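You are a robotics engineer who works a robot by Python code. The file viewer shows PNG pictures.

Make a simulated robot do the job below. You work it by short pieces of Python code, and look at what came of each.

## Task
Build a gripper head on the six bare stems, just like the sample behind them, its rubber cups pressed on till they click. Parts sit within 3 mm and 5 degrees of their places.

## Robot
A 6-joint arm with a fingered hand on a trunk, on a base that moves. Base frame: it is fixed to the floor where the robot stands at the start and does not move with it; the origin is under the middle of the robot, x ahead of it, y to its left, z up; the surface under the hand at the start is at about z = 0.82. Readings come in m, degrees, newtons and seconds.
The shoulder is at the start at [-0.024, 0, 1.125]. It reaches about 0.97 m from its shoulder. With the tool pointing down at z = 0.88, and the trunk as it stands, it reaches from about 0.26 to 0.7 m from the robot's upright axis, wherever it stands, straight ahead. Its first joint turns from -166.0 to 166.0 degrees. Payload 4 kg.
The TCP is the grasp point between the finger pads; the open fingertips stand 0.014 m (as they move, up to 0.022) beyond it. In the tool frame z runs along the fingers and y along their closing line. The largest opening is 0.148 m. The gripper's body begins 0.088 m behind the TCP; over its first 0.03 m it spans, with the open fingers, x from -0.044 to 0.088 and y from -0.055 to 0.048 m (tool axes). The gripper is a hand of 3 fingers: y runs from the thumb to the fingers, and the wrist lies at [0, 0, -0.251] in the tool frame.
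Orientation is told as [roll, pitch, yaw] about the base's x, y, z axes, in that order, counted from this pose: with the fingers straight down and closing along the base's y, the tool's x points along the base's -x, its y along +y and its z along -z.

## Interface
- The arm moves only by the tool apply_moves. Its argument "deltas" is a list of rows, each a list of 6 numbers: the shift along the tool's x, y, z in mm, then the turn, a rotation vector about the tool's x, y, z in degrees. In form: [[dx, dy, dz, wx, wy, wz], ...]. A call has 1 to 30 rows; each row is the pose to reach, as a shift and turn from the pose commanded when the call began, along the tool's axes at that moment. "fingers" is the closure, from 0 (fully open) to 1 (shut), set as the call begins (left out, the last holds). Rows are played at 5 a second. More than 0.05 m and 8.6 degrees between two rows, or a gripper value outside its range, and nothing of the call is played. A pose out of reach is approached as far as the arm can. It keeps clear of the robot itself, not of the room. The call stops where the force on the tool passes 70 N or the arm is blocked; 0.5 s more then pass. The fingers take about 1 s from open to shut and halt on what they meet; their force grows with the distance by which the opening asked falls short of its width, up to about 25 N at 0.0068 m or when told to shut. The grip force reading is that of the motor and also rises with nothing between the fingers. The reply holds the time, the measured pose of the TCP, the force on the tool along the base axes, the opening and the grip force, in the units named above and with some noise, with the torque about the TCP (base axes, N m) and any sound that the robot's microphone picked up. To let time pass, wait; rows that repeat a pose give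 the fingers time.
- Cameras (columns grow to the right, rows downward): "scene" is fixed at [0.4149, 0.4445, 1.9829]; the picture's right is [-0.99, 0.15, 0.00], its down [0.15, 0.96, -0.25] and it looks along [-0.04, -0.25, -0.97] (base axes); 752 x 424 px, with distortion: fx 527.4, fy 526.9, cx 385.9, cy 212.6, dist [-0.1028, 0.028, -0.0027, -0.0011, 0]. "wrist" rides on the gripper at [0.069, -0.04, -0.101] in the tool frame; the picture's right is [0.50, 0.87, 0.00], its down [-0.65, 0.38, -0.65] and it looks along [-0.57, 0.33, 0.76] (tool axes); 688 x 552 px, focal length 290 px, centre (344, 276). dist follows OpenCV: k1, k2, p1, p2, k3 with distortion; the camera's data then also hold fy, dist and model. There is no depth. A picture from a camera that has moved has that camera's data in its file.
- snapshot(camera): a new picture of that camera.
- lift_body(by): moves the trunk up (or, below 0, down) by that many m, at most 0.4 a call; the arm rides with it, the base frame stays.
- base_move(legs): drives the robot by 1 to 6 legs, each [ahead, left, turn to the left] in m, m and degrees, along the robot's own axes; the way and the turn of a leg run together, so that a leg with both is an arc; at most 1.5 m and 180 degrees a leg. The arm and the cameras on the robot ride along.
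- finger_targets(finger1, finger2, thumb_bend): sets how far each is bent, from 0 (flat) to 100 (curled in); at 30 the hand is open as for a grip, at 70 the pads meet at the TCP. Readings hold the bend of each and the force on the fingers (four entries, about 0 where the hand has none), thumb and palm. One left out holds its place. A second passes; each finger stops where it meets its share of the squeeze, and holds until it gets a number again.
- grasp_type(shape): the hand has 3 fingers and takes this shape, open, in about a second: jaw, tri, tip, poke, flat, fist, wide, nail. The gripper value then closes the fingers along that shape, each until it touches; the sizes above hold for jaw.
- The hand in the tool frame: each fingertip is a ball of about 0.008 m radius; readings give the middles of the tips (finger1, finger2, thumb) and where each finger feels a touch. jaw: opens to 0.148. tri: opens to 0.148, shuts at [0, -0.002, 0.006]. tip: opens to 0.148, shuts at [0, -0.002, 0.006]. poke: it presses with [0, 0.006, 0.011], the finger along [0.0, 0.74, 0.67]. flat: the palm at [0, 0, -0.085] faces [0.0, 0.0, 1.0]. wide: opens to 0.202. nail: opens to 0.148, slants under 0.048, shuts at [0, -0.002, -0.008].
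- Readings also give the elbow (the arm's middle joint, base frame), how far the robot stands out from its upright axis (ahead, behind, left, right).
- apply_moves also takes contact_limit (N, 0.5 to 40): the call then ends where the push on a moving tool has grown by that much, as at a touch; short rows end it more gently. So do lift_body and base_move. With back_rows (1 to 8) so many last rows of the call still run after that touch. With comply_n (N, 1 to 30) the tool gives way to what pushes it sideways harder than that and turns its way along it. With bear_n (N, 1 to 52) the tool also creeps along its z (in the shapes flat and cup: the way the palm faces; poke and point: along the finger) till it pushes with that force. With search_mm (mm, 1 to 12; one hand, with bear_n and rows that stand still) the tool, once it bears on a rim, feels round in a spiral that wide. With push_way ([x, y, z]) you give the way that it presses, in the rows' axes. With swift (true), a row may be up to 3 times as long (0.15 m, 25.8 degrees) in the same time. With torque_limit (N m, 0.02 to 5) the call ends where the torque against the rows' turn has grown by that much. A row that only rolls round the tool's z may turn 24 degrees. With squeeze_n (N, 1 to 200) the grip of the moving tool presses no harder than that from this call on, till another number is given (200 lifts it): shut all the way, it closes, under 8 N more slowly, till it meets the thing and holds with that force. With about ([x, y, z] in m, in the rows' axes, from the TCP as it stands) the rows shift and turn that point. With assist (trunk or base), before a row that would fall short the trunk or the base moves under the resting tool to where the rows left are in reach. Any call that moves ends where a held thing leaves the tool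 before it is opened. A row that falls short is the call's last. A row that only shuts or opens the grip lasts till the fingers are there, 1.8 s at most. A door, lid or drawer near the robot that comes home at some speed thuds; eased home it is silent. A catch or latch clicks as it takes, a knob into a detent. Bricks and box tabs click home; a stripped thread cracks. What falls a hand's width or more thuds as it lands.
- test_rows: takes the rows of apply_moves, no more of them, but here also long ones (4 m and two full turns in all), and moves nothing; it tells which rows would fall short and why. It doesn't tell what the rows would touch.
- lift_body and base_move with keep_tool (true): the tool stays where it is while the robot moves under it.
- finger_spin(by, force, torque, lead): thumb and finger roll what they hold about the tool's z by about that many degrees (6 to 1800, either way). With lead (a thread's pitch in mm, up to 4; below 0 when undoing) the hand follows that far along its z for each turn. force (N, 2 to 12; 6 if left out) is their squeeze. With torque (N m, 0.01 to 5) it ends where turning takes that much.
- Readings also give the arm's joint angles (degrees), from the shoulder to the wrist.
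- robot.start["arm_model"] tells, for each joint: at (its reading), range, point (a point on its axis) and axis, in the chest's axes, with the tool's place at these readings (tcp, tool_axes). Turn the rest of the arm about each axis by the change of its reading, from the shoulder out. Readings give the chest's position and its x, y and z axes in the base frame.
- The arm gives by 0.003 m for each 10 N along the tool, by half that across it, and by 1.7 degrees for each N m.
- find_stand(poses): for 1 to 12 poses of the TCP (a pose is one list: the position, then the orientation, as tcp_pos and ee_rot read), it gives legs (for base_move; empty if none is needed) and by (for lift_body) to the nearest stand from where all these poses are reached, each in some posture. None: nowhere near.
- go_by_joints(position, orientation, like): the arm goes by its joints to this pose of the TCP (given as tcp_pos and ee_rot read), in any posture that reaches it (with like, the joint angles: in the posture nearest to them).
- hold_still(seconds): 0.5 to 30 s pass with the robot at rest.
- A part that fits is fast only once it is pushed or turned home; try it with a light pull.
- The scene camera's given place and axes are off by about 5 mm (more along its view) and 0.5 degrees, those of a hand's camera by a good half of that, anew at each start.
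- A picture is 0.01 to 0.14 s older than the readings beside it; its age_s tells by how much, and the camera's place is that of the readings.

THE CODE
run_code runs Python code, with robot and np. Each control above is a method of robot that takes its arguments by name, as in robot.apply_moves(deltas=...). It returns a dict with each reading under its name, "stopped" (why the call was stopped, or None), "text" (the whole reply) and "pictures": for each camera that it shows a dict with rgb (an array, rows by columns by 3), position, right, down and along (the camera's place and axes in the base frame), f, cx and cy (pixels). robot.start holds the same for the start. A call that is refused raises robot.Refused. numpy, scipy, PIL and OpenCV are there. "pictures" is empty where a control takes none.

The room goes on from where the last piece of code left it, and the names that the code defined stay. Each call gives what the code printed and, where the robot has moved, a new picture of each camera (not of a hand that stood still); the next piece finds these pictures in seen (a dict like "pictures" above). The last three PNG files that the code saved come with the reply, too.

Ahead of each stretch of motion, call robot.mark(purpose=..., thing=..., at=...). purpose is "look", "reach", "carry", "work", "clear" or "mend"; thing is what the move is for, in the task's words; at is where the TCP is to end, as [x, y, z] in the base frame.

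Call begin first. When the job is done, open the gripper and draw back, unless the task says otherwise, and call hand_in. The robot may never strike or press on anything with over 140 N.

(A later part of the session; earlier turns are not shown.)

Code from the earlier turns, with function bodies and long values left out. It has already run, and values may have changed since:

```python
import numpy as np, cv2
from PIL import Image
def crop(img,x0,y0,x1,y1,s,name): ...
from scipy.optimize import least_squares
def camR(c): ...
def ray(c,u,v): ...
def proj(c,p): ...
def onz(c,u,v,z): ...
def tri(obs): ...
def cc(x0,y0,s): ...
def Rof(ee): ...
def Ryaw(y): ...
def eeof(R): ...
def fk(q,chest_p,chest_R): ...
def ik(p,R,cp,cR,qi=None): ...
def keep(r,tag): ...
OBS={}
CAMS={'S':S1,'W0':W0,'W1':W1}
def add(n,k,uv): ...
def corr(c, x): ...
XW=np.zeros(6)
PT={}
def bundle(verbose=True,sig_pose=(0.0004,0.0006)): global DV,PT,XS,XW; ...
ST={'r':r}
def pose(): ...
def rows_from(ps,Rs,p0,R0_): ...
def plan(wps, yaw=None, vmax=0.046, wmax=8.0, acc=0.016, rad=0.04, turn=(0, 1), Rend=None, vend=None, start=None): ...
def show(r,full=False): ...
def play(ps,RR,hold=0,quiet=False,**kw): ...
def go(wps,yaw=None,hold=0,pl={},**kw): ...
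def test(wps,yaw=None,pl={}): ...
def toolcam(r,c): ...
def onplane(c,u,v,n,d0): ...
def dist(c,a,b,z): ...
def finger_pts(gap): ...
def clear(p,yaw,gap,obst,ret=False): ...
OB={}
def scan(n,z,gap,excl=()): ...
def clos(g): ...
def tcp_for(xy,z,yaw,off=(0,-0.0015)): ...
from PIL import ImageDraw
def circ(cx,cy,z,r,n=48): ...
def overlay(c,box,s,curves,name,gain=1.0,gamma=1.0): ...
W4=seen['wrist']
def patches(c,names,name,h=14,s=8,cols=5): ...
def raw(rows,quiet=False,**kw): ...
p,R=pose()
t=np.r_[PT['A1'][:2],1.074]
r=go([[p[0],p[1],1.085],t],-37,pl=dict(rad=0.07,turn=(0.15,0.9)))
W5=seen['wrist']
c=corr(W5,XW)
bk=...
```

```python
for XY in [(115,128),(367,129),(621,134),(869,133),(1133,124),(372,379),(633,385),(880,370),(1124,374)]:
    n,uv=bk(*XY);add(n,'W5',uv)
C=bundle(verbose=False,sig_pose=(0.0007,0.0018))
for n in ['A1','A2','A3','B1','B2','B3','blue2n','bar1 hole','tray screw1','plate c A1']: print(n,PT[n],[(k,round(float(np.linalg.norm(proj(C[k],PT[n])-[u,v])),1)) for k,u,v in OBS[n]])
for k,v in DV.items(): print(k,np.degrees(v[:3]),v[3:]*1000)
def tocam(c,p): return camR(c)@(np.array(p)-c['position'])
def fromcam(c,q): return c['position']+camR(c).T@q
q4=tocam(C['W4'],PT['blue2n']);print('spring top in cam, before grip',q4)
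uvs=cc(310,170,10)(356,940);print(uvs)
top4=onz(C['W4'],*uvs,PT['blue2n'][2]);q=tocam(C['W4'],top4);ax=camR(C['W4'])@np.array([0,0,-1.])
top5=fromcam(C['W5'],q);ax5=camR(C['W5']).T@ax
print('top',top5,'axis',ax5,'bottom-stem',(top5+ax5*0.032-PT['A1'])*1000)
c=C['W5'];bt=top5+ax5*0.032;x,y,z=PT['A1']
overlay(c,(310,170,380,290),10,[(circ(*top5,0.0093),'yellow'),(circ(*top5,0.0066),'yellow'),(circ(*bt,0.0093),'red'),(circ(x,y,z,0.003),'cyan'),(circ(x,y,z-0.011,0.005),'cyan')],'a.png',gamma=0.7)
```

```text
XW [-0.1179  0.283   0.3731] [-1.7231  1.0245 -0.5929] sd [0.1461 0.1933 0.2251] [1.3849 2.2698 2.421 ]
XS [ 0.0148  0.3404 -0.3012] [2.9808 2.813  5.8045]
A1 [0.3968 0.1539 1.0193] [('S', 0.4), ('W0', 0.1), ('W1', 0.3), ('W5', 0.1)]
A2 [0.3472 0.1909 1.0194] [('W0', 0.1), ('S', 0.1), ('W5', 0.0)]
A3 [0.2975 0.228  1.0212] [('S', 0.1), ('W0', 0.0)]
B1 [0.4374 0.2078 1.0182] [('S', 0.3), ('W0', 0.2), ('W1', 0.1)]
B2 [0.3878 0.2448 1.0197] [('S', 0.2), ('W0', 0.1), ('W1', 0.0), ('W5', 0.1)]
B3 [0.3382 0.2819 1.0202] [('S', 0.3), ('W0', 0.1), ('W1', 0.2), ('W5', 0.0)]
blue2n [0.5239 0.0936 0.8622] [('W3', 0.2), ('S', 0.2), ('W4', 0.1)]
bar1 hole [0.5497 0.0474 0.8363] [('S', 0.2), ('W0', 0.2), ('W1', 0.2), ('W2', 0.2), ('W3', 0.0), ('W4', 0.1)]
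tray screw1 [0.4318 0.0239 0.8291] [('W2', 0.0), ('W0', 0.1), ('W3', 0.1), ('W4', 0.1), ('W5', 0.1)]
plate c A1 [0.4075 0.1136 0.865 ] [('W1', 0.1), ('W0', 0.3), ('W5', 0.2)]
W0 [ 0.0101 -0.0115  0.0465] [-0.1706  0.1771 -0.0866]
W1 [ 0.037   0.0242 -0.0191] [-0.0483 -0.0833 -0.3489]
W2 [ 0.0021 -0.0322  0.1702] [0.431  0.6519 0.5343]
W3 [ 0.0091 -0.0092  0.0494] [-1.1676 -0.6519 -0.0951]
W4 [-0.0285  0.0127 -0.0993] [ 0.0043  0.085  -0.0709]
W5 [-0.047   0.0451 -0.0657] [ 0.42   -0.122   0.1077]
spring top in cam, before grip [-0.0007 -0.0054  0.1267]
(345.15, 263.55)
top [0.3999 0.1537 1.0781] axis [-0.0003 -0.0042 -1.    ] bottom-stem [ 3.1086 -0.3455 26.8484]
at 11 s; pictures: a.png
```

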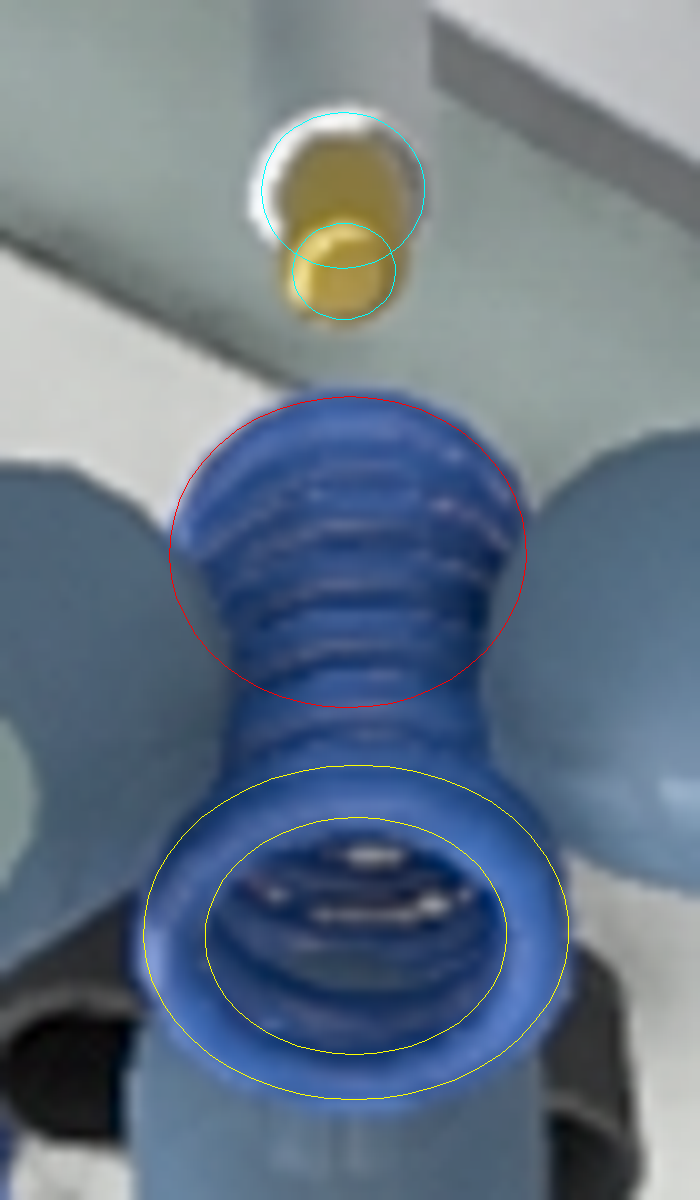

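```python
def rel(d,n=1,**kw):
    # relative shift in base axes (m), in n rows
    p,R=pose();d=np.array(d,float)
    return raw([list(R.T@(d*(i+1)/n)*1000)+[0,0,0] for i in range(n)],**kw)
p,R=pose()
robot.mark(purpose='carry',thing='first blue spring',at=[0.3968,0.1539,0.95])
d=np.array([-0.0029,0.0004,0])
rows=[list(R.T@(d*f+[0,0,-z])*1000)+[0,0,0] for f,z in((0.7,0.006),(1,0.014),(1,0.023),(1,0.032))]
r=raw(rows,contact_limit=3)
```

```text
time_s: 12.8 | tcp_pos: [0.3951, 0.1531, 1.0421] | ee_rot: [-0.2, 0.1, -37.0] | ft_force: [0.0, 0.0, 0.1] | wrist_torque: [0.04, 0.01, 0.0] | finger_gap: 0.0145 | grip_force: 5.6 | finger forces: [4.4, 5.6, 0.1, 0.0, 5.5, 0.0] | fingertips: [[0.0137, 0.0082, 0.005], [-0.0129, 0.0071, 0.0054], [0.0001, -0.0144, 0.006]] | touch: [[0.0088, 0.0053, 0.0054], [-0.0073, 0.004, 0.0057], [-0.0013, -0.0084, 0.0053]] | joint angles: [-46.0, 3.9, 0.0, 121.2, -7.1, 50.0, -2.7] | joints allow a turn about the tool's z of: [170.0, -170.0]
at 13 s; pictures: scene, wrist
```

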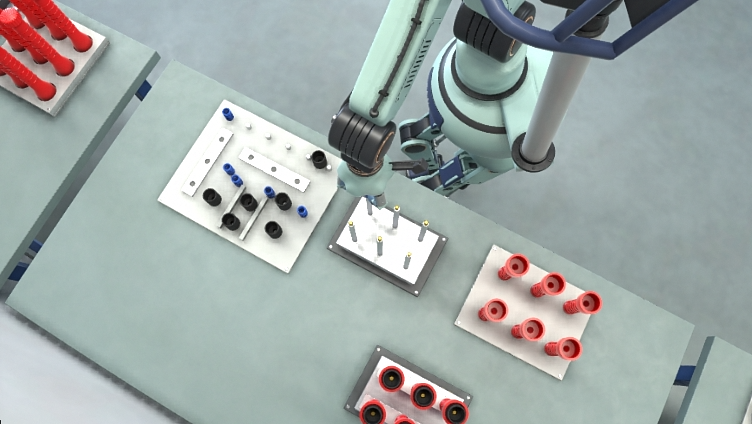

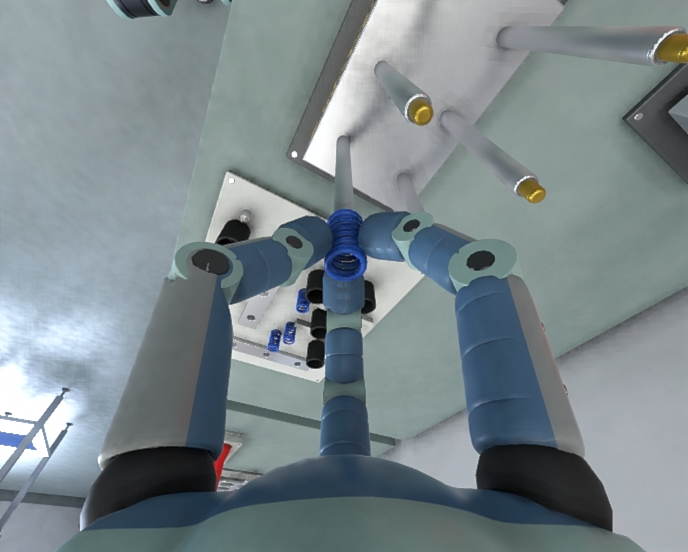

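```python
W6=seen['wrist'];CAMS['W6']=W6
STEMS=['A1','A2','A3','B1','B2','B3']
def yellow(rgb):
    a=rgb.astype(float);R_,G_,B_=a[...,0],a[...,1],a[...,2]
    s=(np.minimum(R_,G_*1.25)-B_)/(R_+G_+B_+30)   # yellowness
    return np.clip((s-0.05)/0.12,0,1)*(G_>0.55*R_)
BR=dict(r0=0.0040,r1=0.0036,h=0.011)
def hull_centroid(c,p):
    pts=np.vstack([circ(p[0],p[1],p[2]-BR['h'],BR['r0'],24),circ(p[0],p[1],p[2]-0.001,BR['r1'],24),circ(p[0],p[1],p[2],BR['r1']-0.001,24)])
    uv=proj(c,pts);u0=uv.mean(0);H=cv2.convexHull(((uv-u0)*100).astype(np.float32));m=cv2.moments(H)
    return u0+np.array([m['m10'],m['m01']])/m['m00']/100,m['m00']/1e4,uv
def find_tips(cam,c,names=STEMS,tol=0.18):
    Y=yellow(cam['rgb']);out={}
    for n in names:
        if tocam(c,PT[n])[2]<0.03: continue
        uc,A,uv=hull_centroid(c,PT[n]);x0,y0=(uv.min(0)-8).astype(int);x1,y1=(uv.max(0)+9).astype(int)
        if x0<-5 or y0<-5 or x1>692 or y1>556: continue
        x0=max(x0,0);y0=max(y0,0);w=Y[y0:y1,x0:x1]
        if w.sum()<5: continue
        yy,xx=np.mgrid[y0:y0+w.shape[0],x0:x0+w.shape[1]];m=np.array([(w*xx).sum(),(w*yy).sum()])/w.sum()
        if abs(w.sum()/A-1)<tol: out[n]=(m+proj(c,PT[n])-uc,w.sum()/A)
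        else: out.setdefault('_bad',[]).append((n,round(w.sum()/A,2)))
    return out
for k in ['W0','W1','W5','W6']:
    c=C[k] if k in C else corr(CAMS[k],XW)
    o=find_tips(CAMS[k],c,tol=0.5);print(k,{n:((np.round(v[0]-proj(c,PT[n]),2),round(v[1],2)) if n!='_bad' else v) for n,v in o.items()})
c=corr(W6,XW)
bk=patches(c,['A2','B2','base screw A1','tray screw1','sample screw','plate c A1'],'b.png',h=18,s=7,cols=6)
```

```text
W0 {'A1': (array([-0.76,  0.66]), np.float64(0.87)), 'A2': (array([-0.32,  0.59]), np.float64(0.83)), 'A3': (array([0.12, 0.73]), np.float64(0.92)), 'B1': (array([-0.23,  1.04]), np.float64(0.87)), 'B2': (array([0.12, 0.74]), np.float64(0.89)), 'B3': (array([0.26, 0.71]), np.float64(0.9))}
W1 {'A1': (array([0.81, 0.26]), np.float64(0.9)), 'B1': (array([0.88, 1.13]), np.float64(0.93)), 'B2': (array([0.93, 0.75]), np.float64(0.94)), 'B3': (array([0.86, 0.77]), np.float64(0.95))}
W5 {'A1': (array([-0.04,  0.78]), np.float64(0.93)), 'A2': (array([0.38, 0.96]), np.float64(0.94)), 'B2': (array([0.69, 0.23]), np.float64(0.96)), 'B3': (array([-0.18,  0.78]), np.float64(0.98))}
W6 {'A2': (array([-0.85,  1.09]), np.float64(0.97)), 'B2': (array([0.5, 1. ]), np.float64(0.99))}
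at 13 s; pictures: b.png
```

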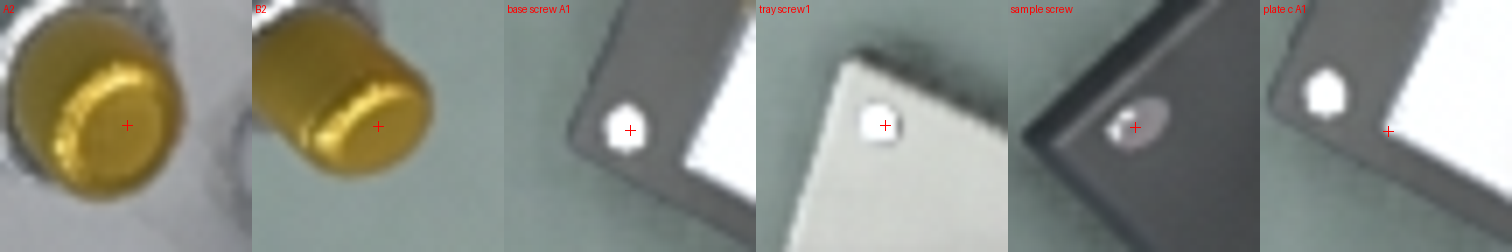

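```python
BR.update(h=0.0095,r0=0.0039,r1=0.0036)
for k in ['W0','W1','W5','W6']:
    c=C[k] if k in C else corr(CAMS[k],XW)
    o=find_tips(CAMS[k],c,tol=0.5);print(k,{n:((np.round(v[0]-proj(c,PT[n]),2),round(float(v[1]),2)) if n!='_bad' else v) for n,v in o.items()})
for XY in [(123,128),(378,130),(625,128),(880,124),(1139,124),(1383,128)]:
    n,uv=bk(*XY);add(n,'W6',uv)
def localize(cam,obs,sig=(0.0006,0.0015)):
    c0=corr(cam,XW)
    def f(x):
        c=corr(c0,x);return np.r_[np.concatenate([(proj(c,PT[n])-uv)/0.35 for n,uv in obs.items()]) if obs else [],x[:3]/sig[1],x[3:]/sig[0]]
    s=least_squares(f,np.zeros(6),x_scale=1e-3,loss='soft_l1');return corr(c0,s.x),s.x
c,x=localize(W6,{n:np.array(o[1:]) for n in OBS for o in OBS[n] if o[0]=='W6'});print(np.degrees(x[:3]),x[3:]*1000)
QS=q.copy();AXC=ax.copy()
top=fromcam(c,QS);a_=camR(c).T@AXC;print('top',top,'bottom-stem',(top+a_*0.032-PT['A1'])*1000,'tcp',ST['r']['tcp_pos'])
print({k:v for k,v in toolcam(ST['r'],W6).items() if k!='rgb'})
```

```text
W0 {'A1': (array([-0.53,  0.44]), 0.94), 'A2': (array([-0.17,  0.4 ]), 0.89), 'A3': (array([0.1 , 0.59]), 0.96), 'B1': (array([-0.09,  0.74]), 0.94), 'B2': (array([0.17, 0.46]), 0.96), 'B3': (array([0.19, 0.45]), 0.96)}
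W1 {'A1': (array([0.62, 0.22]), 0.95), 'B1': (array([0.7 , 0.92]), 1.0), 'B2': (array([0.6, 0.6]), 1.02), 'B3': (array([0.36, 0.69]), 1.04)}
W5 {'A1': (array([-0.04,  0.16]), 1.01), 'A2': (array([0.05, 0.65]), 1.0), 'B2': (array([ 0.07, -0.28]), 1.06), 'B3': (array([-1.5 ,  0.75]), 1.08)}
W6 {'A2': (array([-1.3 ,  0.61]), 1.04), 'B2': (array([-0.32,  0.28]), 1.1)}
[-0.1183  0.0194  0.0099] [ 0.3784 -0.6606  0.5452]
top [0.3958 0.154  1.045 ] bottom-stem [-1.0185  0.0369 -6.2413] tcp [0.3951, 0.1531, 1.0421]
{'position': array([ 0.0687, -0.0385, -0.1017]), 'right': array([ 0.4995,  0.8663, -0.0011]), 'down': array([-0.6561,  0.3776, -0.6534]), 'along': array([-0.5656,  0.3272,  0.757 ]), 'f': 289.6, 'cx': 344.0, 'cy': 276.0, 'age_s': 0.03}
at 13 s; pictures: none, as the robot has not moved
```

```python
p,R=pose()
d=np.array([0.0009,0.0,0])
zs=[0.004,0.010,0.02,0.035,0.05,0.065,0.08,0.096]
rows=[list(R.T@(d+[0,0,-z])*1000)+[0,0,0] for z in zs]
r=raw(rows,contact_limit=4)
```

```text
time_s: 17.2 | tcp_pos: [0.3974, 0.1537, 0.9481] | ee_rot: [-0.2, 0.1, -37.0] | ft_force: [0.2, 0.2, -0.1] | wrist_torque: [0.05, 0.04, -0.04] | finger_gap: 0.0146 | grip_force: 5.7 | finger forces: [4.0, 5.9, 0.1, 0.1, 6.0, 0.1] | fingertips: [[0.0152, 0.0075, 0.0048], [-0.0129, 0.0071, 0.0054], [0.0002, -0.015, 0.0063]] | touch: [[0.0102, 0.0047, 0.0053], [-0.008, 0.0028, 0.0058], [-0.0013, -0.0086, 0.0056]] | joint angles: [-44.4, 14.5, 0.0, 126.5, -9.4, 34.2, -1.0] | joints allow a turn about the tool's z of: [170.0, -170.0]
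at 17 s; pictures: scene, wrist
```

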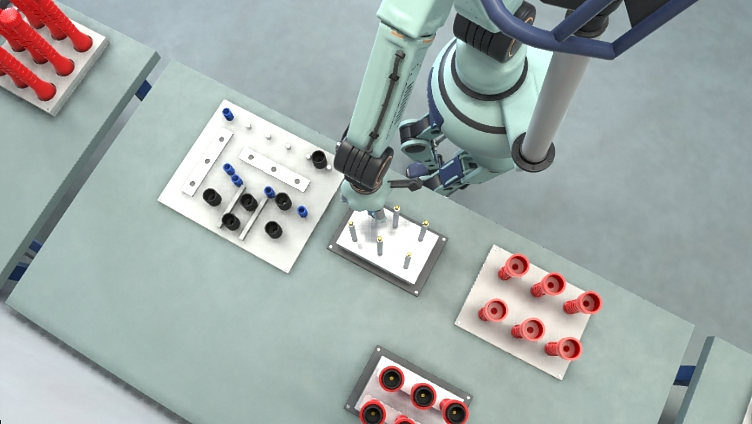

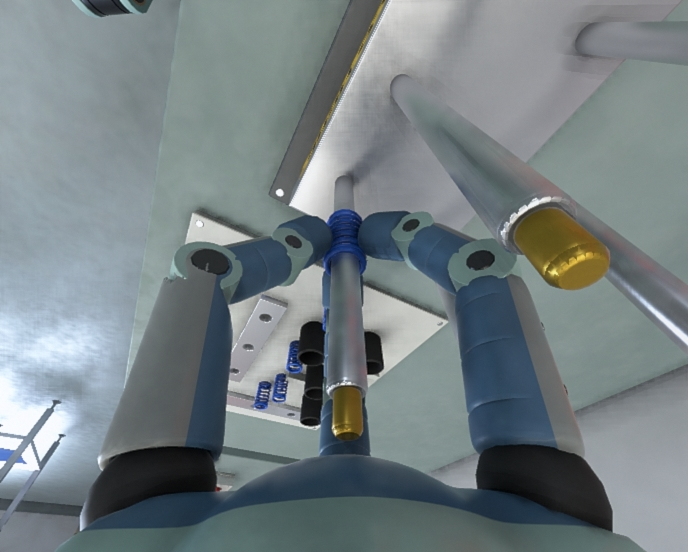

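```python
W7=seen['wrist'];CAMS['W7']=W7;c7=corr(W7,XW)
bk7=patches(c7,['A1','A2','base screw A1','tray screw1','tray screw2','plate c A1'],'b.png',h=36,s=5,cols=3)
del OB['blue2']
for n in ['blue1','blue3','blue4','blue5','blue6']: OB[n][:2]=PT[n+' top'][:2]
for n,k in {'cupA':'cup1 top','cupB':'cupB','cupC':'cupC','cupD':'cupD','cupE':'cupE','cupF':'cup top'}.items(): OB[n][:2]=PT[k][:2]
p,R=pose()
robot.mark(purpose='clear',thing='first blue spring',at=[p[0],p[1],1.05])
r=raw([[0,0,0,0,0,0]],fingers=clos(0.033))
t=tcp_for(OB['blue3'],0.888,4,off=(0,-0.001))
robot.mark(purpose='reach',thing='second blue spring',at=list(t))
r=go([[p[0],p[1],1.075],[t[0],t[1],1.06],t],4,pl=dict(rad=[0.035,0.06],turn=(0.25,0.85)))
```

```text
time_s: 18.1 | tcp_pos: [0.3974, 0.1537, 0.9483] | ee_rot: [-0.2, 0.1, -37.0] | ft_force: [-0.8, 0.3, -1.1] | mean force: [-0.15, 0.16, -0.35] | wrist_torque: [0.01, -0.03, -0.02] | finger_gap: 0.0329 | grip_force: 0.1 | finger forces: [0.0, 0.1, 0.0, 0.1, 0.1, 0.0] | fingertips: [[0.0216, 0.0131, 0.0061], [-0.0215, 0.0119, 0.0064], [0.0, -0.0252, 0.0061]] | joint angles: [-44.4, 14.5, 0.0, 126.5, -9.4, 34.2, -1.0] | joints allow a turn about the tool's z of: [170.0, -170.0]
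rows 12 err mm [ 0.5  0.8 -2.7]
time_s: 21.0 | tcp_pos: [0.5439, 0.125, 0.8853] | ee_rot: [0.0, 0.0, 4.2] | ft_force: [-0.4, 0.6, 0.6] | wrist_torque: [-0.01, 0.0, 0.0] | finger_gap: 0.0339 | grip_force: 0.0 | finger forces: [0.0, 0.1, 0.0, 0.0, 0.0, 0.1] | fingertips: [[0.0216, 0.0131, 0.0061], [-0.0218, 0.0129, 0.0061], [0.0, -0.0252, 0.0061]] | joint angles: [-29.2, 31.1, 0.0, 107.4, -6.6, 35.0, -59.9] | joints allow a turn about the tool's z of: [230.0, -110.0]
at 21 s; pictures: scene, wrist, b.png
```

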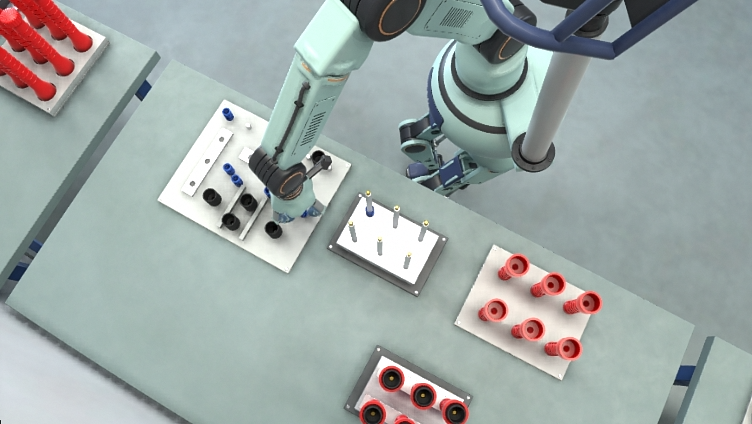

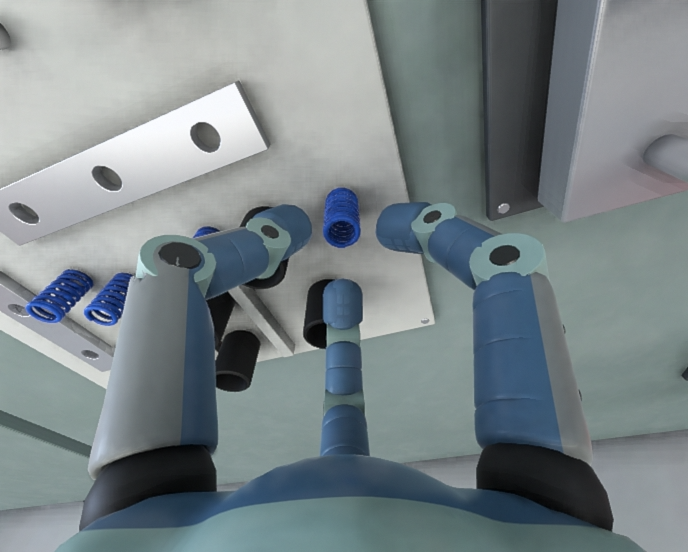

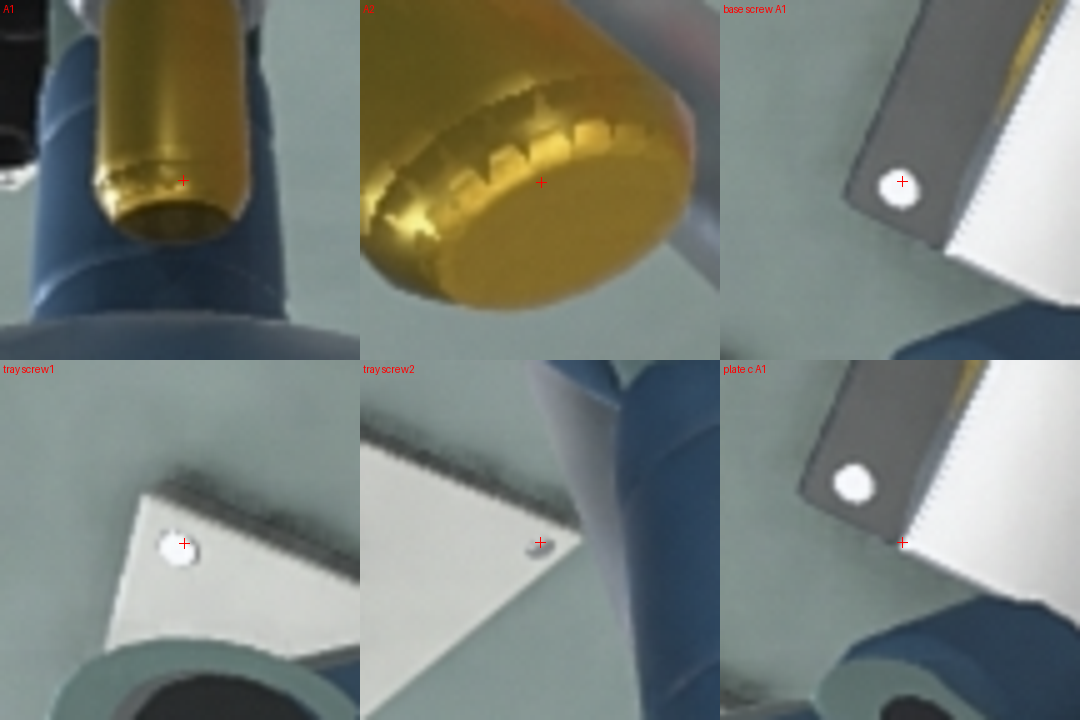

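```python
from scipy.ndimage import map_coordinates,gaussian_filter
from scipy.optimize import minimize
for XY in [(174,222),(565,230),(899,188),(179,548),(540,548),(900,547)]:
    n,uv=bk7(*XY);add(n,'W7',uv)
W8=seen['wrist'];CAMS['W8']=W8
def feat(rgb,kind):
    a=gaussian_filter(rgb.astype(float),(0.5,0.5,0));R_,G_,B_=a[...,0],a[...,1],a[...,2]
    if kind=='blue': return np.clip(((B_-G_)/(B_+G_+20)-0.16)/0.14,0,1)
    if kind=='red': return np.clip(((R_-G_)/(R_+G_+20)-0.15)/0.25,0,1)
    if kind=='black': return np.clip((85-a.max(2))/40,0,1)*np.clip((30-(a.max(2)-a.min(2)))/12,0,1)
def outline(c,p,ax,prof,n=120):
    # prof: list of (depth below p along ax, radius); convex outline, resampled, with outward normals
    ax=np.array(ax)/np.linalg.norm(ax);e1=np.cross(ax,[0,1,0.]);e1/=np.linalg.norm(e1);e2=np.cross(ax,e1)
    a=np.linspace(0,2*np.pi,60,endpoint=False);ring=np.outer(np.cos(a),e1)+np.outer(np.sin(a),e2)
    uv=proj(c,np.vstack([p+ax*h+ring*r for h,r in prof]));idx=cv2.convexHull(uv.astype(np.float32),returnPoints=False)[:,0]
    H=uv[idx];H=np.vstack([H,H[:1]]);s=np.r_[0,np.cumsum(np.linalg.norm(np.diff(H,axis=0),axis=1))];t=np.linspace(0,s[-1],n,endpoint=False)
    Q=np.stack([np.interp(t,s,H[:,0]),np.interp(t,s,H[:,1])],1);T=np.roll(Q,-1,0)-np.roll(Q,1,0);T/=np.linalg.norm(T,axis=1)[:,None]
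    N=np.stack([T[:,1],-T[:,0]],1);N*=np.sign(((Q-Q.mean(0))*N).sum(1))[:,None];return Q,N
def escore(F,Q,N,w=1.3):
    def at(X): return map_coordinates(F,[X[:,1],X[:,0]],order=1,mode='nearest')
    return np.mean(at(Q-N*w)-at(Q+N*w))
SPR=[(0,0.0085),(0.001,0.0093),(0.031,0.0093),(0.032,0.0085)]
def fit_standing(c,xy,ztop,prof,kind,rng=0.008):
    F=feat(c['rgb'],kind);dn=[0,0,-1.]
    def sc(x,w): return -escore(F,*outline(c,np.r_[x[0],x[1],ztop],dn,prof),w)
    g=np.arange(-rng,rng+1e-6,0.0015);best=min(((sc([xy[0]+a,xy[1]+b],2.5),a,b) for a in g for b in g))
    x0=np.array(xy[:2])+best[1:];s=minimize(lambda x:sc(x/1000,1.2),x0*1000,method='Nelder-Mead',options=dict(initial_simplex=x0*1000+np.array([[0,0],[.8,0],[0,.8]]),xatol=.02,fatol=1e-4))
    return s.x/1000,-s.fun
def draw_fit(c,Qs,name,s=7,m=18,gamma=0.75):
    A=np.vstack(Qs);x0,y0=np.maximum((A.min(0)-m).astype(int),0);x1,y1=(A.max(0)+m).astype(int);x1=min(x1,c['rgb'].shape[1]);y1=min(y1,c['rgb'].shape[0])
    a=((c['rgb'][y0:y1,x0:x1]/255.)**gamma*255).astype(np.uint8);im=Image.fromarray(a).resize(((x1-x0)*s,(y1-y0)*s),Image.BICUBIC);d=ImageDraw.Draw(im)
    for Q in Qs:
        for u,v in Q: X,Y=(u-x0+.5)*s-.5,(v-y0+.5)*s-.5;d.ellipse([X-1,Y-1,X+1,Y+1],fill='yellow')
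    im.save(name);return cc(x0,y0,s)
c=corr(W8,XW)
xy,sc_=fit_standing(c,OB['blue3'][:2],0.8622,SPR,'blue');print(xy,sc_,OB['blue3'])
draw_fit(c,[outline(c,np.r_[xy,0.8622],[0,0,-1],SPR)[0]],'a.png')
bk=patches(c,['bar1 hole','b1h2','b1h1','bar1 cA','bar1 cB','base screw B1','tray screw2','blue6 top','b2h3','cupD'],'b.png')
```

```text
[0.5458 0.1252] 0.8909406912642012 [np.float64(0.5435188295844418), np.float64(0.12324008275356882), 0.0095, 0.862]
at 21 s; pictures: a.png, b.png
```

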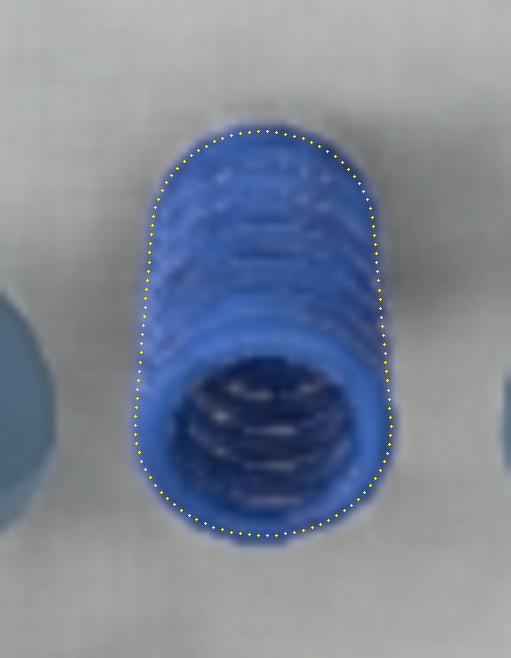

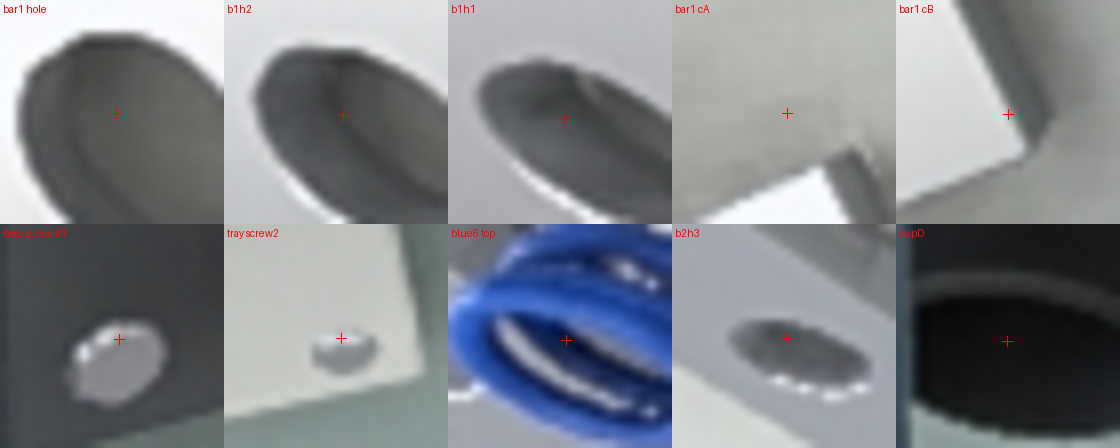

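```python
print({k:v for k,v in toolcam(ST['r'],W8).items() if k!='rgb'})
for XY in [(822,166),(1027,151),(116,364),(344,351),(802,356)]:
    n,uv=bk(*XY);add(n,'W8',uv)
def hole_center(cam,c,p,r=0.007):
    # dark ellipse on a bright bar: centroid in the plane of the bar
    g=np.arange(-0.011,0.01101,0.0002);X,Y=np.meshgrid(g,g);Q=np.stack([p[0]+X.ravel(),p[1]+Y.ravel(),np.full(X.size,p[2])],1)
    uv=proj(c,Q);G=cv2.cvtColor(cam['rgb'],cv2.COLOR_RGB2GRAY).astype(float);I=map_coordinates(G,[uv[:,1],uv[:,0]],order=1).reshape(X.shape)
    rr=np.hypot(X,Y);lo_=np.median(I[rr<0.004]);hi_=np.median(I[(rr>0.0095)&(rr<0.011)]);M=(I<(lo_+hi_)/2)&(rr<0.011)
    q=np.array([p[0]+X[M].mean(),p[1]+Y[M].mean(),p[2]]);return proj(c,q),2*np.sqrt(M.sum()*0.04/np.pi),q
for n in ['bar1 hole','b1h2','b1h1']:
    uv,dia,_=hole_center(W8,c,PT[n]+[0.002,0.001,0]);print(n,uv,proj(c,PT[n]),dia);add(n,'W8',uv)
add('blue3 top','W8',proj(c,np.r_[xy,0.8622]))
C=bundle(verbose=False,sig_pose=(0.0007,0.0018))
for n in ['A1','A2','A3','B1','B2','B3','blue2n','blue3 top','bar1 hole','b1h1','tray screw1','plate c A1']: print(n,PT[n],[(k,round(float(np.linalg.norm(proj(C[k],PT[n])-[u,v])),1)) for k,u,v in OBS[n]])
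for k,v in DV.items(): print(k,np.degrees(v[:3]),v[3:]*1000,'world',camR(CAMS[k]).T@v[3:]*1000)
```

```text
{'position': array([ 0.0684, -0.0379, -0.1009]), 'right': array([0.5004, 0.8657, 0.0002]), 'down': array([-0.6544,  0.3784, -0.6547]), 'along': array([-0.5669,  0.3276,  0.7558]), 'f': 289.6, 'cx': 344.0, 'cy': 276.0, 'age_s': 0.03}
bar1 hole [205.1437 137.1633] [202.1629 131.7876] 13.80132732357219
b1h2 [106.7741 178.1145] [102.4836 173.944 ] 13.643592688155154
b1h1 [ 22.5511 212.2874] [ 19.1194 209.4601] 13.78286400116051
XW [-0.1865  0.4839  0.2907] [-0.9823 -0.0797 -1.5206] sd [0.0996 0.1497 0.1948] [0.8912 2.1252 2.4391]
XS [-0.1034  0.2694 -0.4772] [5.5905 1.2379 5.7497]
A1 [0.3955 0.1548 1.0202] [('S', 0.5), ('W0', 0.2), ('W1', 0.3), ('W5', 0.2), ('W7', 0.1)]
A2 [0.346  0.1917 1.0202] [('W0', 0.1), ('S', 0.0), ('W5', 0.1), ('W6', 0.1), ('W7', 0.0)]
A3 [0.2962 0.2286 1.0218] [('S', 0.1), ('W0', 0.0)]
B1 [0.436  0.2088 1.0188] [('S', 0.3), ('W0', 0.2), ('W1', 0.1)]
B2 [0.3863 0.2456 1.0204] [('S', 0.1), ('W0', 0.1), ('W1', 0.1), ('W5', 0.1), ('W6', 0.0)]
B3 [0.3366 0.2825 1.021 ] [('S', 0.3), ('W0', 0.1), ('W1', 0.2), ('W5', 0.0)]
blue2n [0.523  0.0953 0.8624] [('W3', 0.2), ('S', 0.2), ('W4', 0.1)]
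blue3 top [0.543  0.1247 0.8635] [('S', 0.1), ('W0', 0.1), ('W1', 0.4), ('W8', 0.1)]
bar1 hole [0.5492 0.0492 0.8363] [('S', 0.3), ('W0', 0.2), ('W1', 0.2), ('W2', 0.1), ('W3', 0.1), ('W4', 0.2), ('W8', 0.3)]
b1h1 [ 0.6494 -0.0252  0.8358] [('S', 0.1), ('W1', 0.1), ('W2', 0.3), ('W3', 0.2), ('W4', 0.3), ('W8', 0.4)]
tray screw1 [0.4312 0.0253 0.8291] [('W2', 0.0), ('W0', 0.1), ('W3', 0.1), ('W4', 0.1), ('W5', 0.1), ('W6', 0.1), ('W7', 0.1)]
plate c A1 [0.4066 0.115  0.8649] [('W1', 0.1), ('W0', 0.4), ('W5', 0.1), ('W6', 0.2), ('W7', 0.2)]
W0 [-0.0049 -0.0322  0.039 ] [-0.2905  0.42   -0.1559] world [ 0.3319 -0.1444  0.3924]
W1 [-0.0119  0.0046 -0.0162] [ 0.1321  0.2796 -0.2543] world [-0.027   0.1368  0.3753]
W2 [-0.0127 -0.0413  0.1631] [0.7288 0.8647 0.6932] world [1.1857 0.5928 0.0451]
W3 [ 0.0079 -0.0043  0.0545] [-1.2352 -0.6997 -0.3059] world [-1.1564 -0.8508 -0.2183]
W4 [-0.021   0.0112 -0.1002] [ 0.013   0.0785 -0.2503] world [-0.0904  0.0522  0.241 ]
W5 [-0.0041  0.0475 -0.0559] [ 0.0137  0.2235 -0.042 ] world [ 0.1426 -0.0036  0.1775]
W6 [-0.0697  0.0173  0.0205] [ 0.0931 -0.2935  0.4563] world [ 0.085   0.0828 -0.5375]
W7 [ 0.0616  0.0014 -0.0184] [ 0.2043 -0.6276  0.8122] world [ 0.0792  0.1937 -1.0254]
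W8 [ 0.0323  0.029  -0.0103] [-0.1268 -0.2382 -0.8119] world [-0.5171 -0.505   0.4577]
at 21 s; pictures: none, as the robot has not moved
```

```python
def cam_now(): return corr(robot.snapshot(camera='wrist')['pictures']['wrist'],XW)
q4=tocam(C['W4'],onz(C['W4'],*uvs,PT['blue2n'][2]));QS=q4;AXC=camR(C['W4'])@np.array([0,0,-1.]);print(QS,AXC)
ZS=0.8627
def hand_pt(c,z):
    top=fromcam(c,QS);a=camR(c).T@AXC;return top+a*(z-top[2])/a[2]
def descend_grip(xy,c,ztcp,zref,squeeze=8,vmax=0.012):
    d=np.r_[xy-hand_pt(c,zref)[:2],0];p,R=pose();dz=p[2]-ztcp
    print('shift mm',np.round(d*1000,1),'dz',round(dz*1000,1))
    n=int(np.ceil(dz/vmax))+1;fr=np.linspace(0,1,n+1)[1:];fz=0.5-0.5*np.cos(np.pi*(0.15+0.85*fr));fz=(fz-fz[0]*0.5)/(1-fz[0]*0.5)
    rows=[list(R.T@(d*min(1,2.2*f)+[0,0,-dz*g])*1000)+[0,0,0] for f,g in zip(fr,fz)]
    r=raw(rows,contact_limit=4,quiet=True);print('at',r['tcp_pos'],r['ft_force'],r['stopped'])
    if r['stopped']: show(r);return False
    r=raw([[0]*6],fingers=1.0,squeeze_n=squeeze,quiet=True);print('grip',r['finger_gap'],r['finger forces'],r['fingertips'],r.get('mean force'))
    return True
c=corr(W8,XW);xy,sc_=fit_standing(c,OB['blue3'][:2],ZS,SPR,'blue');print(xy,sc_)
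ok=descend_grip(xy,c,0.857,ZS)
if ok:
    del OB['blue3'];p,R=pose();t=np.r_[PT['B1'][:2],1.058]
    robot.mark(purpose='carry',thing='second blue spring',at=list(t))
    r=go([[p[0],p[1],1.09],[t[0],t[1],1.09],t],23,pl=dict(rad=[0.07,0.03],turn=(0.15,0.8)))
```

```text
[ 0.0005 -0.0054  0.1266] [-0.0118 -0.6548  0.7557]
[0.5438 0.1253] 0.8919661957501825
shift mm [ 1.  -1.3  0. ] dz 28.3
at [0.5454, 0.1235, 0.8567] [0.0, 0.4, -0.6] None
grip 0.0132 [8.2, 6.8, 0.0, 0.0, 7.1, 0.0] [[0.014, 0.0082, 0.0066], [-0.0128, 0.0067, 0.0051], [0.0006, -0.0116, 0.0064]] [0.03, -0.04, 0.41]
rows 11 err mm [-0.8  0.5  1.7]
time_s: 26.5 | tcp_pos: [0.4352, 0.2093, 1.0597] | ee_rot: [-0.3, -0.2, 23.0] | ft_force: [0.4, 0.0, 0.1] | wrist_torque: [-0.02, -0.01, -0.01] | finger_gap: 0.013 | grip_force: 8.1 | finger forces: [8.8, 6.5, 0.0, 0.0, 7.2, 0.0] | fingertips: [[0.0149, 0.0084, 0.0057], [-0.0108, 0.0074, 0.0052], [0.0006, -0.0116, 0.0064]] | touch: [[0.0092, 0.0055, 0.0058], [-0.0068, 0.0055, 0.0061], [0.0022, -0.007, 0.0065]] | joint angles: [-47.7, 11.4, 0.0, 107.5, -7.1, 56.1, -61.5] | joints allow a turn about the tool's z of: [230.0, -110.0]
at 27 s; pictures: scene, wrist
```

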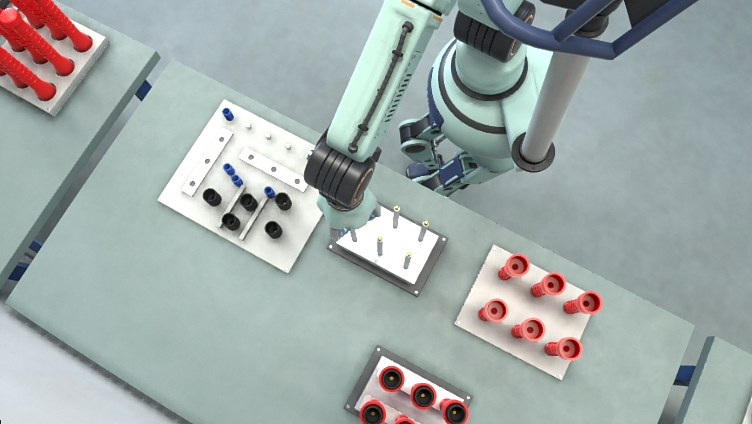

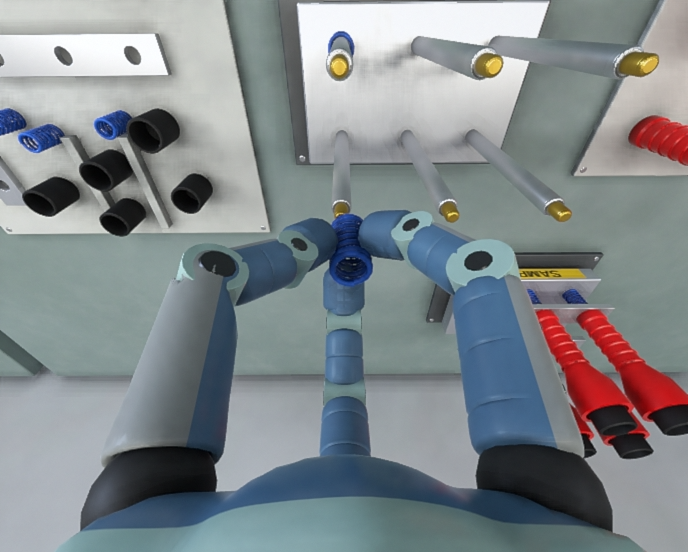

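```python
W9=seen['wrist'];CAMS['W9']=W9;c=corr(W9,XW)
o=find_tips(W9,c);print({n:((np.round(v[0]-proj(c,PT[n]),2),round(float(v[1]),2)) if n!='_bad' else v) for n,v in o.items()})
bk=patches(c,['A1','A2','A3','B2','B3','base screw B1','tray screw2','bar1 hole','b1h2','plate c B1'],'b.png',h=16,s=7)
crop(W9['rgb'],510,235,688,470,5,'c.png')
def fit_held(c,top0,ax0,prof,kind,sig=(0.003,0.05)):
    # height along the tool axis is taken as known; fits side shift and tilt
    F=feat(c['rgb'],kind);ax0=ax0/np.linalg.norm(ax0);e1=np.array(c['right'])-ax0*(ax0@c['right']);e1/=np.linalg.norm(e1);e2=np.cross(ax0,e1)
    H=prof[-1][0]
    def geo(x):
        a=top0+(e1*x[0]+e2*x[1])/1000;b=top0+ax0*H+(e1*x[2]+e2*x[3])/1000;return a,(b-a)/np.linalg.norm(b-a)
    def sc(x,w): return -escore(F,*outline(c,*geo(x),prof),w)+0.002*((x[0]-x[2])**2+(x[1]-x[3])**2)
    g=np.arange(-4,4.1,1);b=min((sc([a,d,a,d],2.5),a,d) for a in g for d in g);x0=np.array([b[1],b[2],b[1],b[2]])
    for w in(2,1.2):
        s=minimize(lambda x:sc(x,w),x0,method='Nelder-Mead',options=dict(initial_simplex=x0+np.vstack([np.zeros(4),np.eye(4)*0.8]),xatol=.02,fatol=1e-4));x0=s.x
    return (*geo(x0),x0,-s.fun)
SPR=[(0,0.0088),(0.001,0.0095),(0.0315,0.0095),(0.0325,0.0088)]
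ax0=camR(c).T@AXC;top0=fromcam(c,QS)-ax0*0.0024
top,ax_,x,s_=fit_held(c,top0,ax0,SPR,'blue');print(top,ax_,x,s_)
draw_fit(c,[outline(c,top,ax_,SPR)[0]],'a.png',s=9)
```

```text
{'A1': (array([-0.24,  2.13]), 0.98), 'A2': (array([0.12, 1.59]), 1.01), 'A3': (array([-3.36,  1.56]), 1.05), '_bad': [('B1', np.float64(0.61))], 'B2': (array([-0.17,  1.26]), 1.05), 'B3': (array([-1.  ,  1.07]), 1.1)}
[0.4329 0.2123 1.066 ] [ 0.0083 -0.0283 -0.9996] [2.3012 2.1102 1.7875 1.4368] 0.56130474058293
at 27 s; pictures: b.png, c.png, a.png
```

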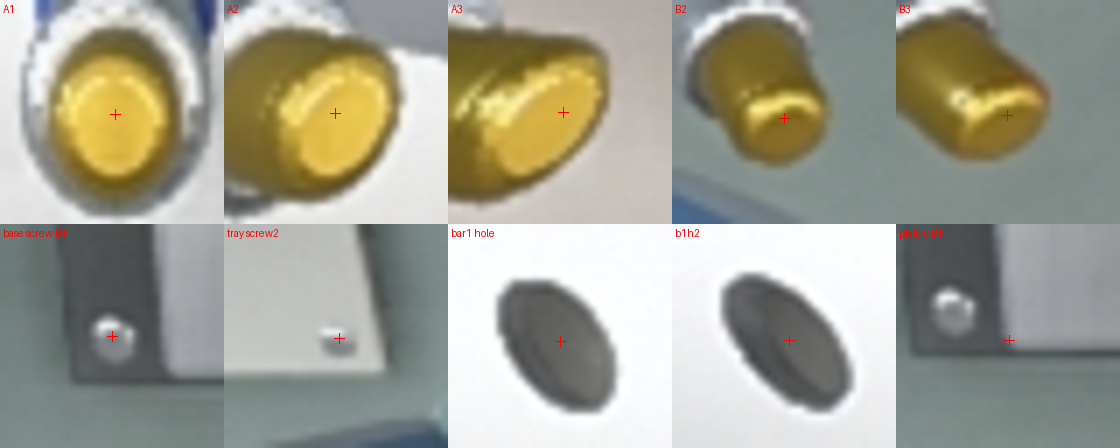

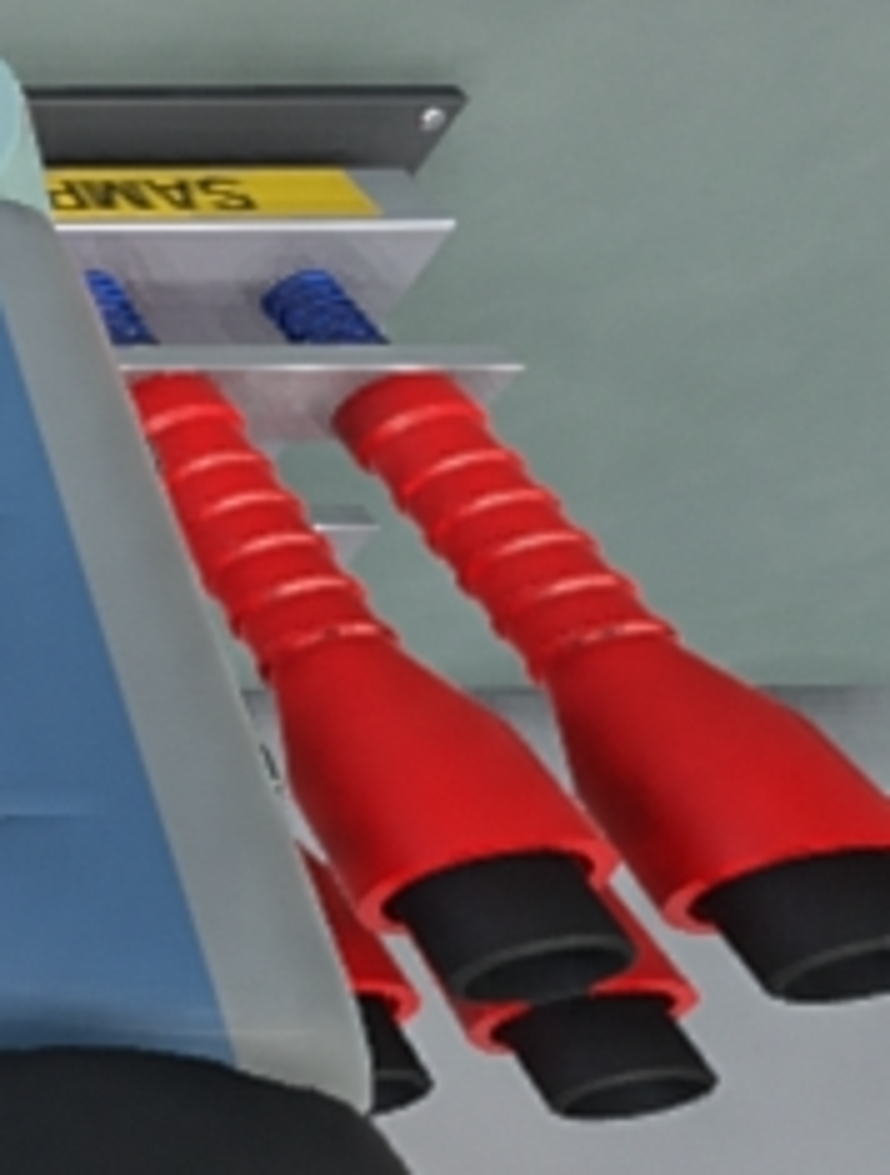

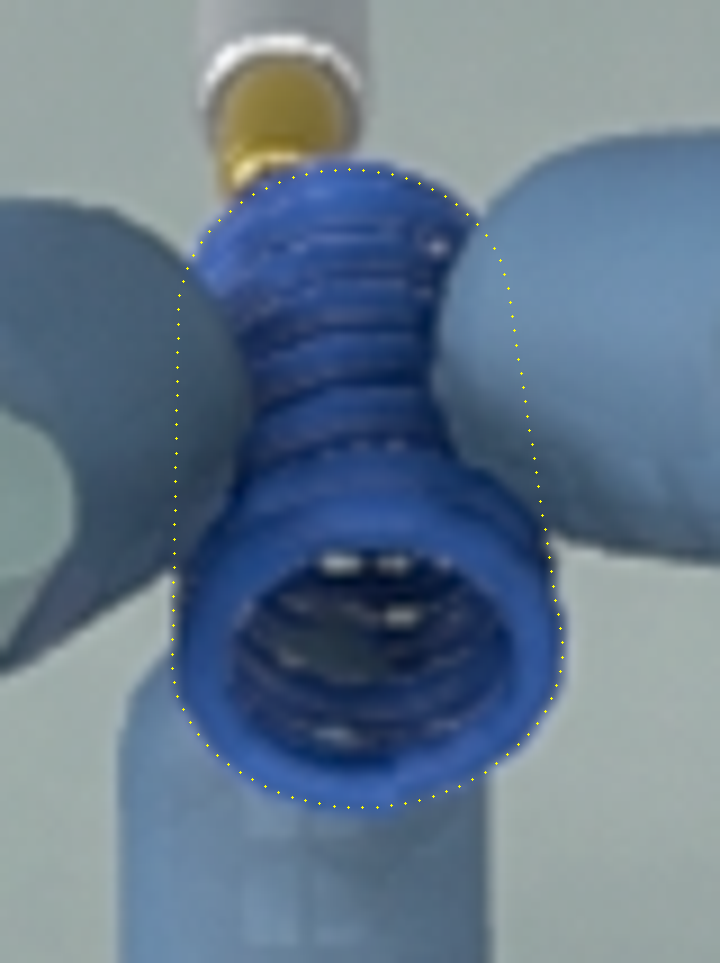

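```python
for XY in [(116,124),(342,126),(545,128),(780,136),(1005,130),(114,341),(338,342),(557,346),(788,342),(1012,350)]:
    n,uv=bk(*XY);add(n,'W9',uv)
C=bundle(verbose=False,sig_pose=(0.0007,0.0018))
for n in STEMS: print(n,PT[n],[(k,round(float(np.linalg.norm(proj(C[k],PT[n])-[u,v])),1)) for k,u,v in OBS[n]])
def gridfit():
    ij={'A1':(1,-.5),'A2':(0,-.5),'A3':(-1,-.5),'B1':(1,.5),'B2':(0,.5),'B3':(-1,.5)}
    def g(x): 
        u=np.array([np.cos(x[3]),np.sin(x[3]),0]);v=np.array([-u[1],u[0],0]);return {n:x[:3]+u*i*x[4]+v*j*x[5] for n,(i,j) in ij.items()}
    s=least_squares(lambda x:np.concatenate([(g(x)[n]-PT[n])*(0.3 if n=='B1' else 1) for n in ij])*1000,[0.366,0.219,1.02,-0.64,0.062,0.068])
    print('grid',s.x[:3],np.degrees(s.x[3]),s.x[4:],'res',np.round(s.fun,1));return g(s.x),s.x
G,gx=gridfit();PT.update(G)
QS=tocam(C['W4'],onz(C['W4'],*uvs,PT['blue2n'][2]));AXC=camR(C['W4'])@np.array([0,0,-1.])
c=C['W9'];ax0=camR(c).T@AXC
for dh in(0.0024,0.0035):
    top,ax_,x,s_=fit_held(c,fromcam(c,QS)-ax0*dh,ax0,SPR,'blue');print(x,'bottom-stem',(top+ax_*0.0325-PT['B1'])*1000,'top-stem',(top-PT['B1'])*1000)
print(ST['r']['tcp_pos'],DV['W9'][3:]*1000)
```

```text
XW [-0.1804  0.4798  0.2919] [-0.8193 -0.1082 -1.5365] sd [0.088  0.1486 0.1892] [0.7376 2.0796 2.4049]
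XS [-0.0882  0.2867 -0.4543] [5.305  1.8124 5.1895]
A1 [0.3953 0.155  1.0205] [('S', 0.7), ('W0', 0.2), ('W1', 0.4), ('W5', 0.2), ('W7', 0.0), ('W9', 0.2)]
A2 [0.3459 0.1918 1.0206] [('W0', 0.1), ('S', 0.2), ('W5', 0.1), ('W6', 0.2), ('W7', 0.0), ('W9', 0.1)]
A3 [0.2962 0.2288 1.0203] [('S', 0.2), ('W0', 0.1), ('W9', 0.0)]
B1 [0.4361 0.209  1.0188] [('S', 0.4), ('W0', 0.2), ('W1', 0.1)]
B2 [0.3865 0.246  1.0202] [('S', 0.2), ('W0', 0.2), ('W1', 0.2), ('W5', 0.1), ('W6', 0.1), ('W9', 0.6)]
B3 [0.3367 0.2829 1.0208] [('S', 0.3), ('W0', 0.2), ('W1', 0.1), ('W5', 0.1), ('W9', 0.1)]
grid [0.3661 0.2189 1.0204] -36.72943847158863 [0.0618 0.0676] res [ 0.1 -0.1 -0.1  0.   0.  -0.1  0.1 -0.   0.2 -0.1  0.   0.5 -0.2  0.   0.2  0.1  0.1 -0.3]
[2.2839 2.1701 1.8337 1.3429] bottom-stem [-3.1509  2.1604 12.1787] top-stem [-3.2879  3.1875 44.6621]
[2.206  0.8869 1.6658 1.009 ] bottom-stem [-3.2264  1.7955 13.2701] top-stem [-4.0052  2.1177 45.7592]
[0.4352, 0.2093, 1.0597] [ 0.0944 -0.7094  0.4172]
at 27 s; pictures: none, as the robot has not moved
```

```python
def insert(d,zend,first=(0.002,0.006),step=0.02,limit=4,**kw):
    p,R=pose();d=np.r_[d[0],d[1],0];D=p[2]-zend
    zs=list(first)+list(np.linspace(first[-1],D,int(np.ceil((D-first[-1])/step))+1)[1:])
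    rows=[list(R.T@(d*(0.7 if i==0 else 1)+[0,0,-z])*1000)+[0,0,0] for i,z in enumerate(zs)]
    r=raw(rows,contact_limit=limit,**kw);print('aim',p+d-[0,0,D]);return r
r=insert([0.0033,-0.0016],0.947)
```

```text
time_s: 31.7 | tcp_pos: [0.4388, 0.2052, 0.9474] | ee_rot: [-0.2, -0.2, 23.0] | ft_force: [1.4, 0.4, -0.5] | wrist_torque: [0.0, 0.02, 0.01] | finger_gap: 0.0131 | grip_force: 8.1 | finger forces: [9.0, 7.6, 0.0, 0.0, 7.4, 0.0] | fingertips: [[0.0149, 0.0084, 0.0057], [-0.0119, 0.0087, 0.0047], [0.0006, -0.0116, 0.0064]] | touch: [[0.0107, 0.0063, 0.0059], [-0.0069, 0.0058, 0.0051], [0.002, -0.0069, 0.0061]] | joint angles: [-45.8, 21.6, 0.0, 113.9, -9.0, 39.4, -60.5] | joints allow a turn about the tool's z of: [230.0, -110.0]
aim [0.4385 0.2077 0.947 ]
at 32 s; pictures: scene, wrist
```

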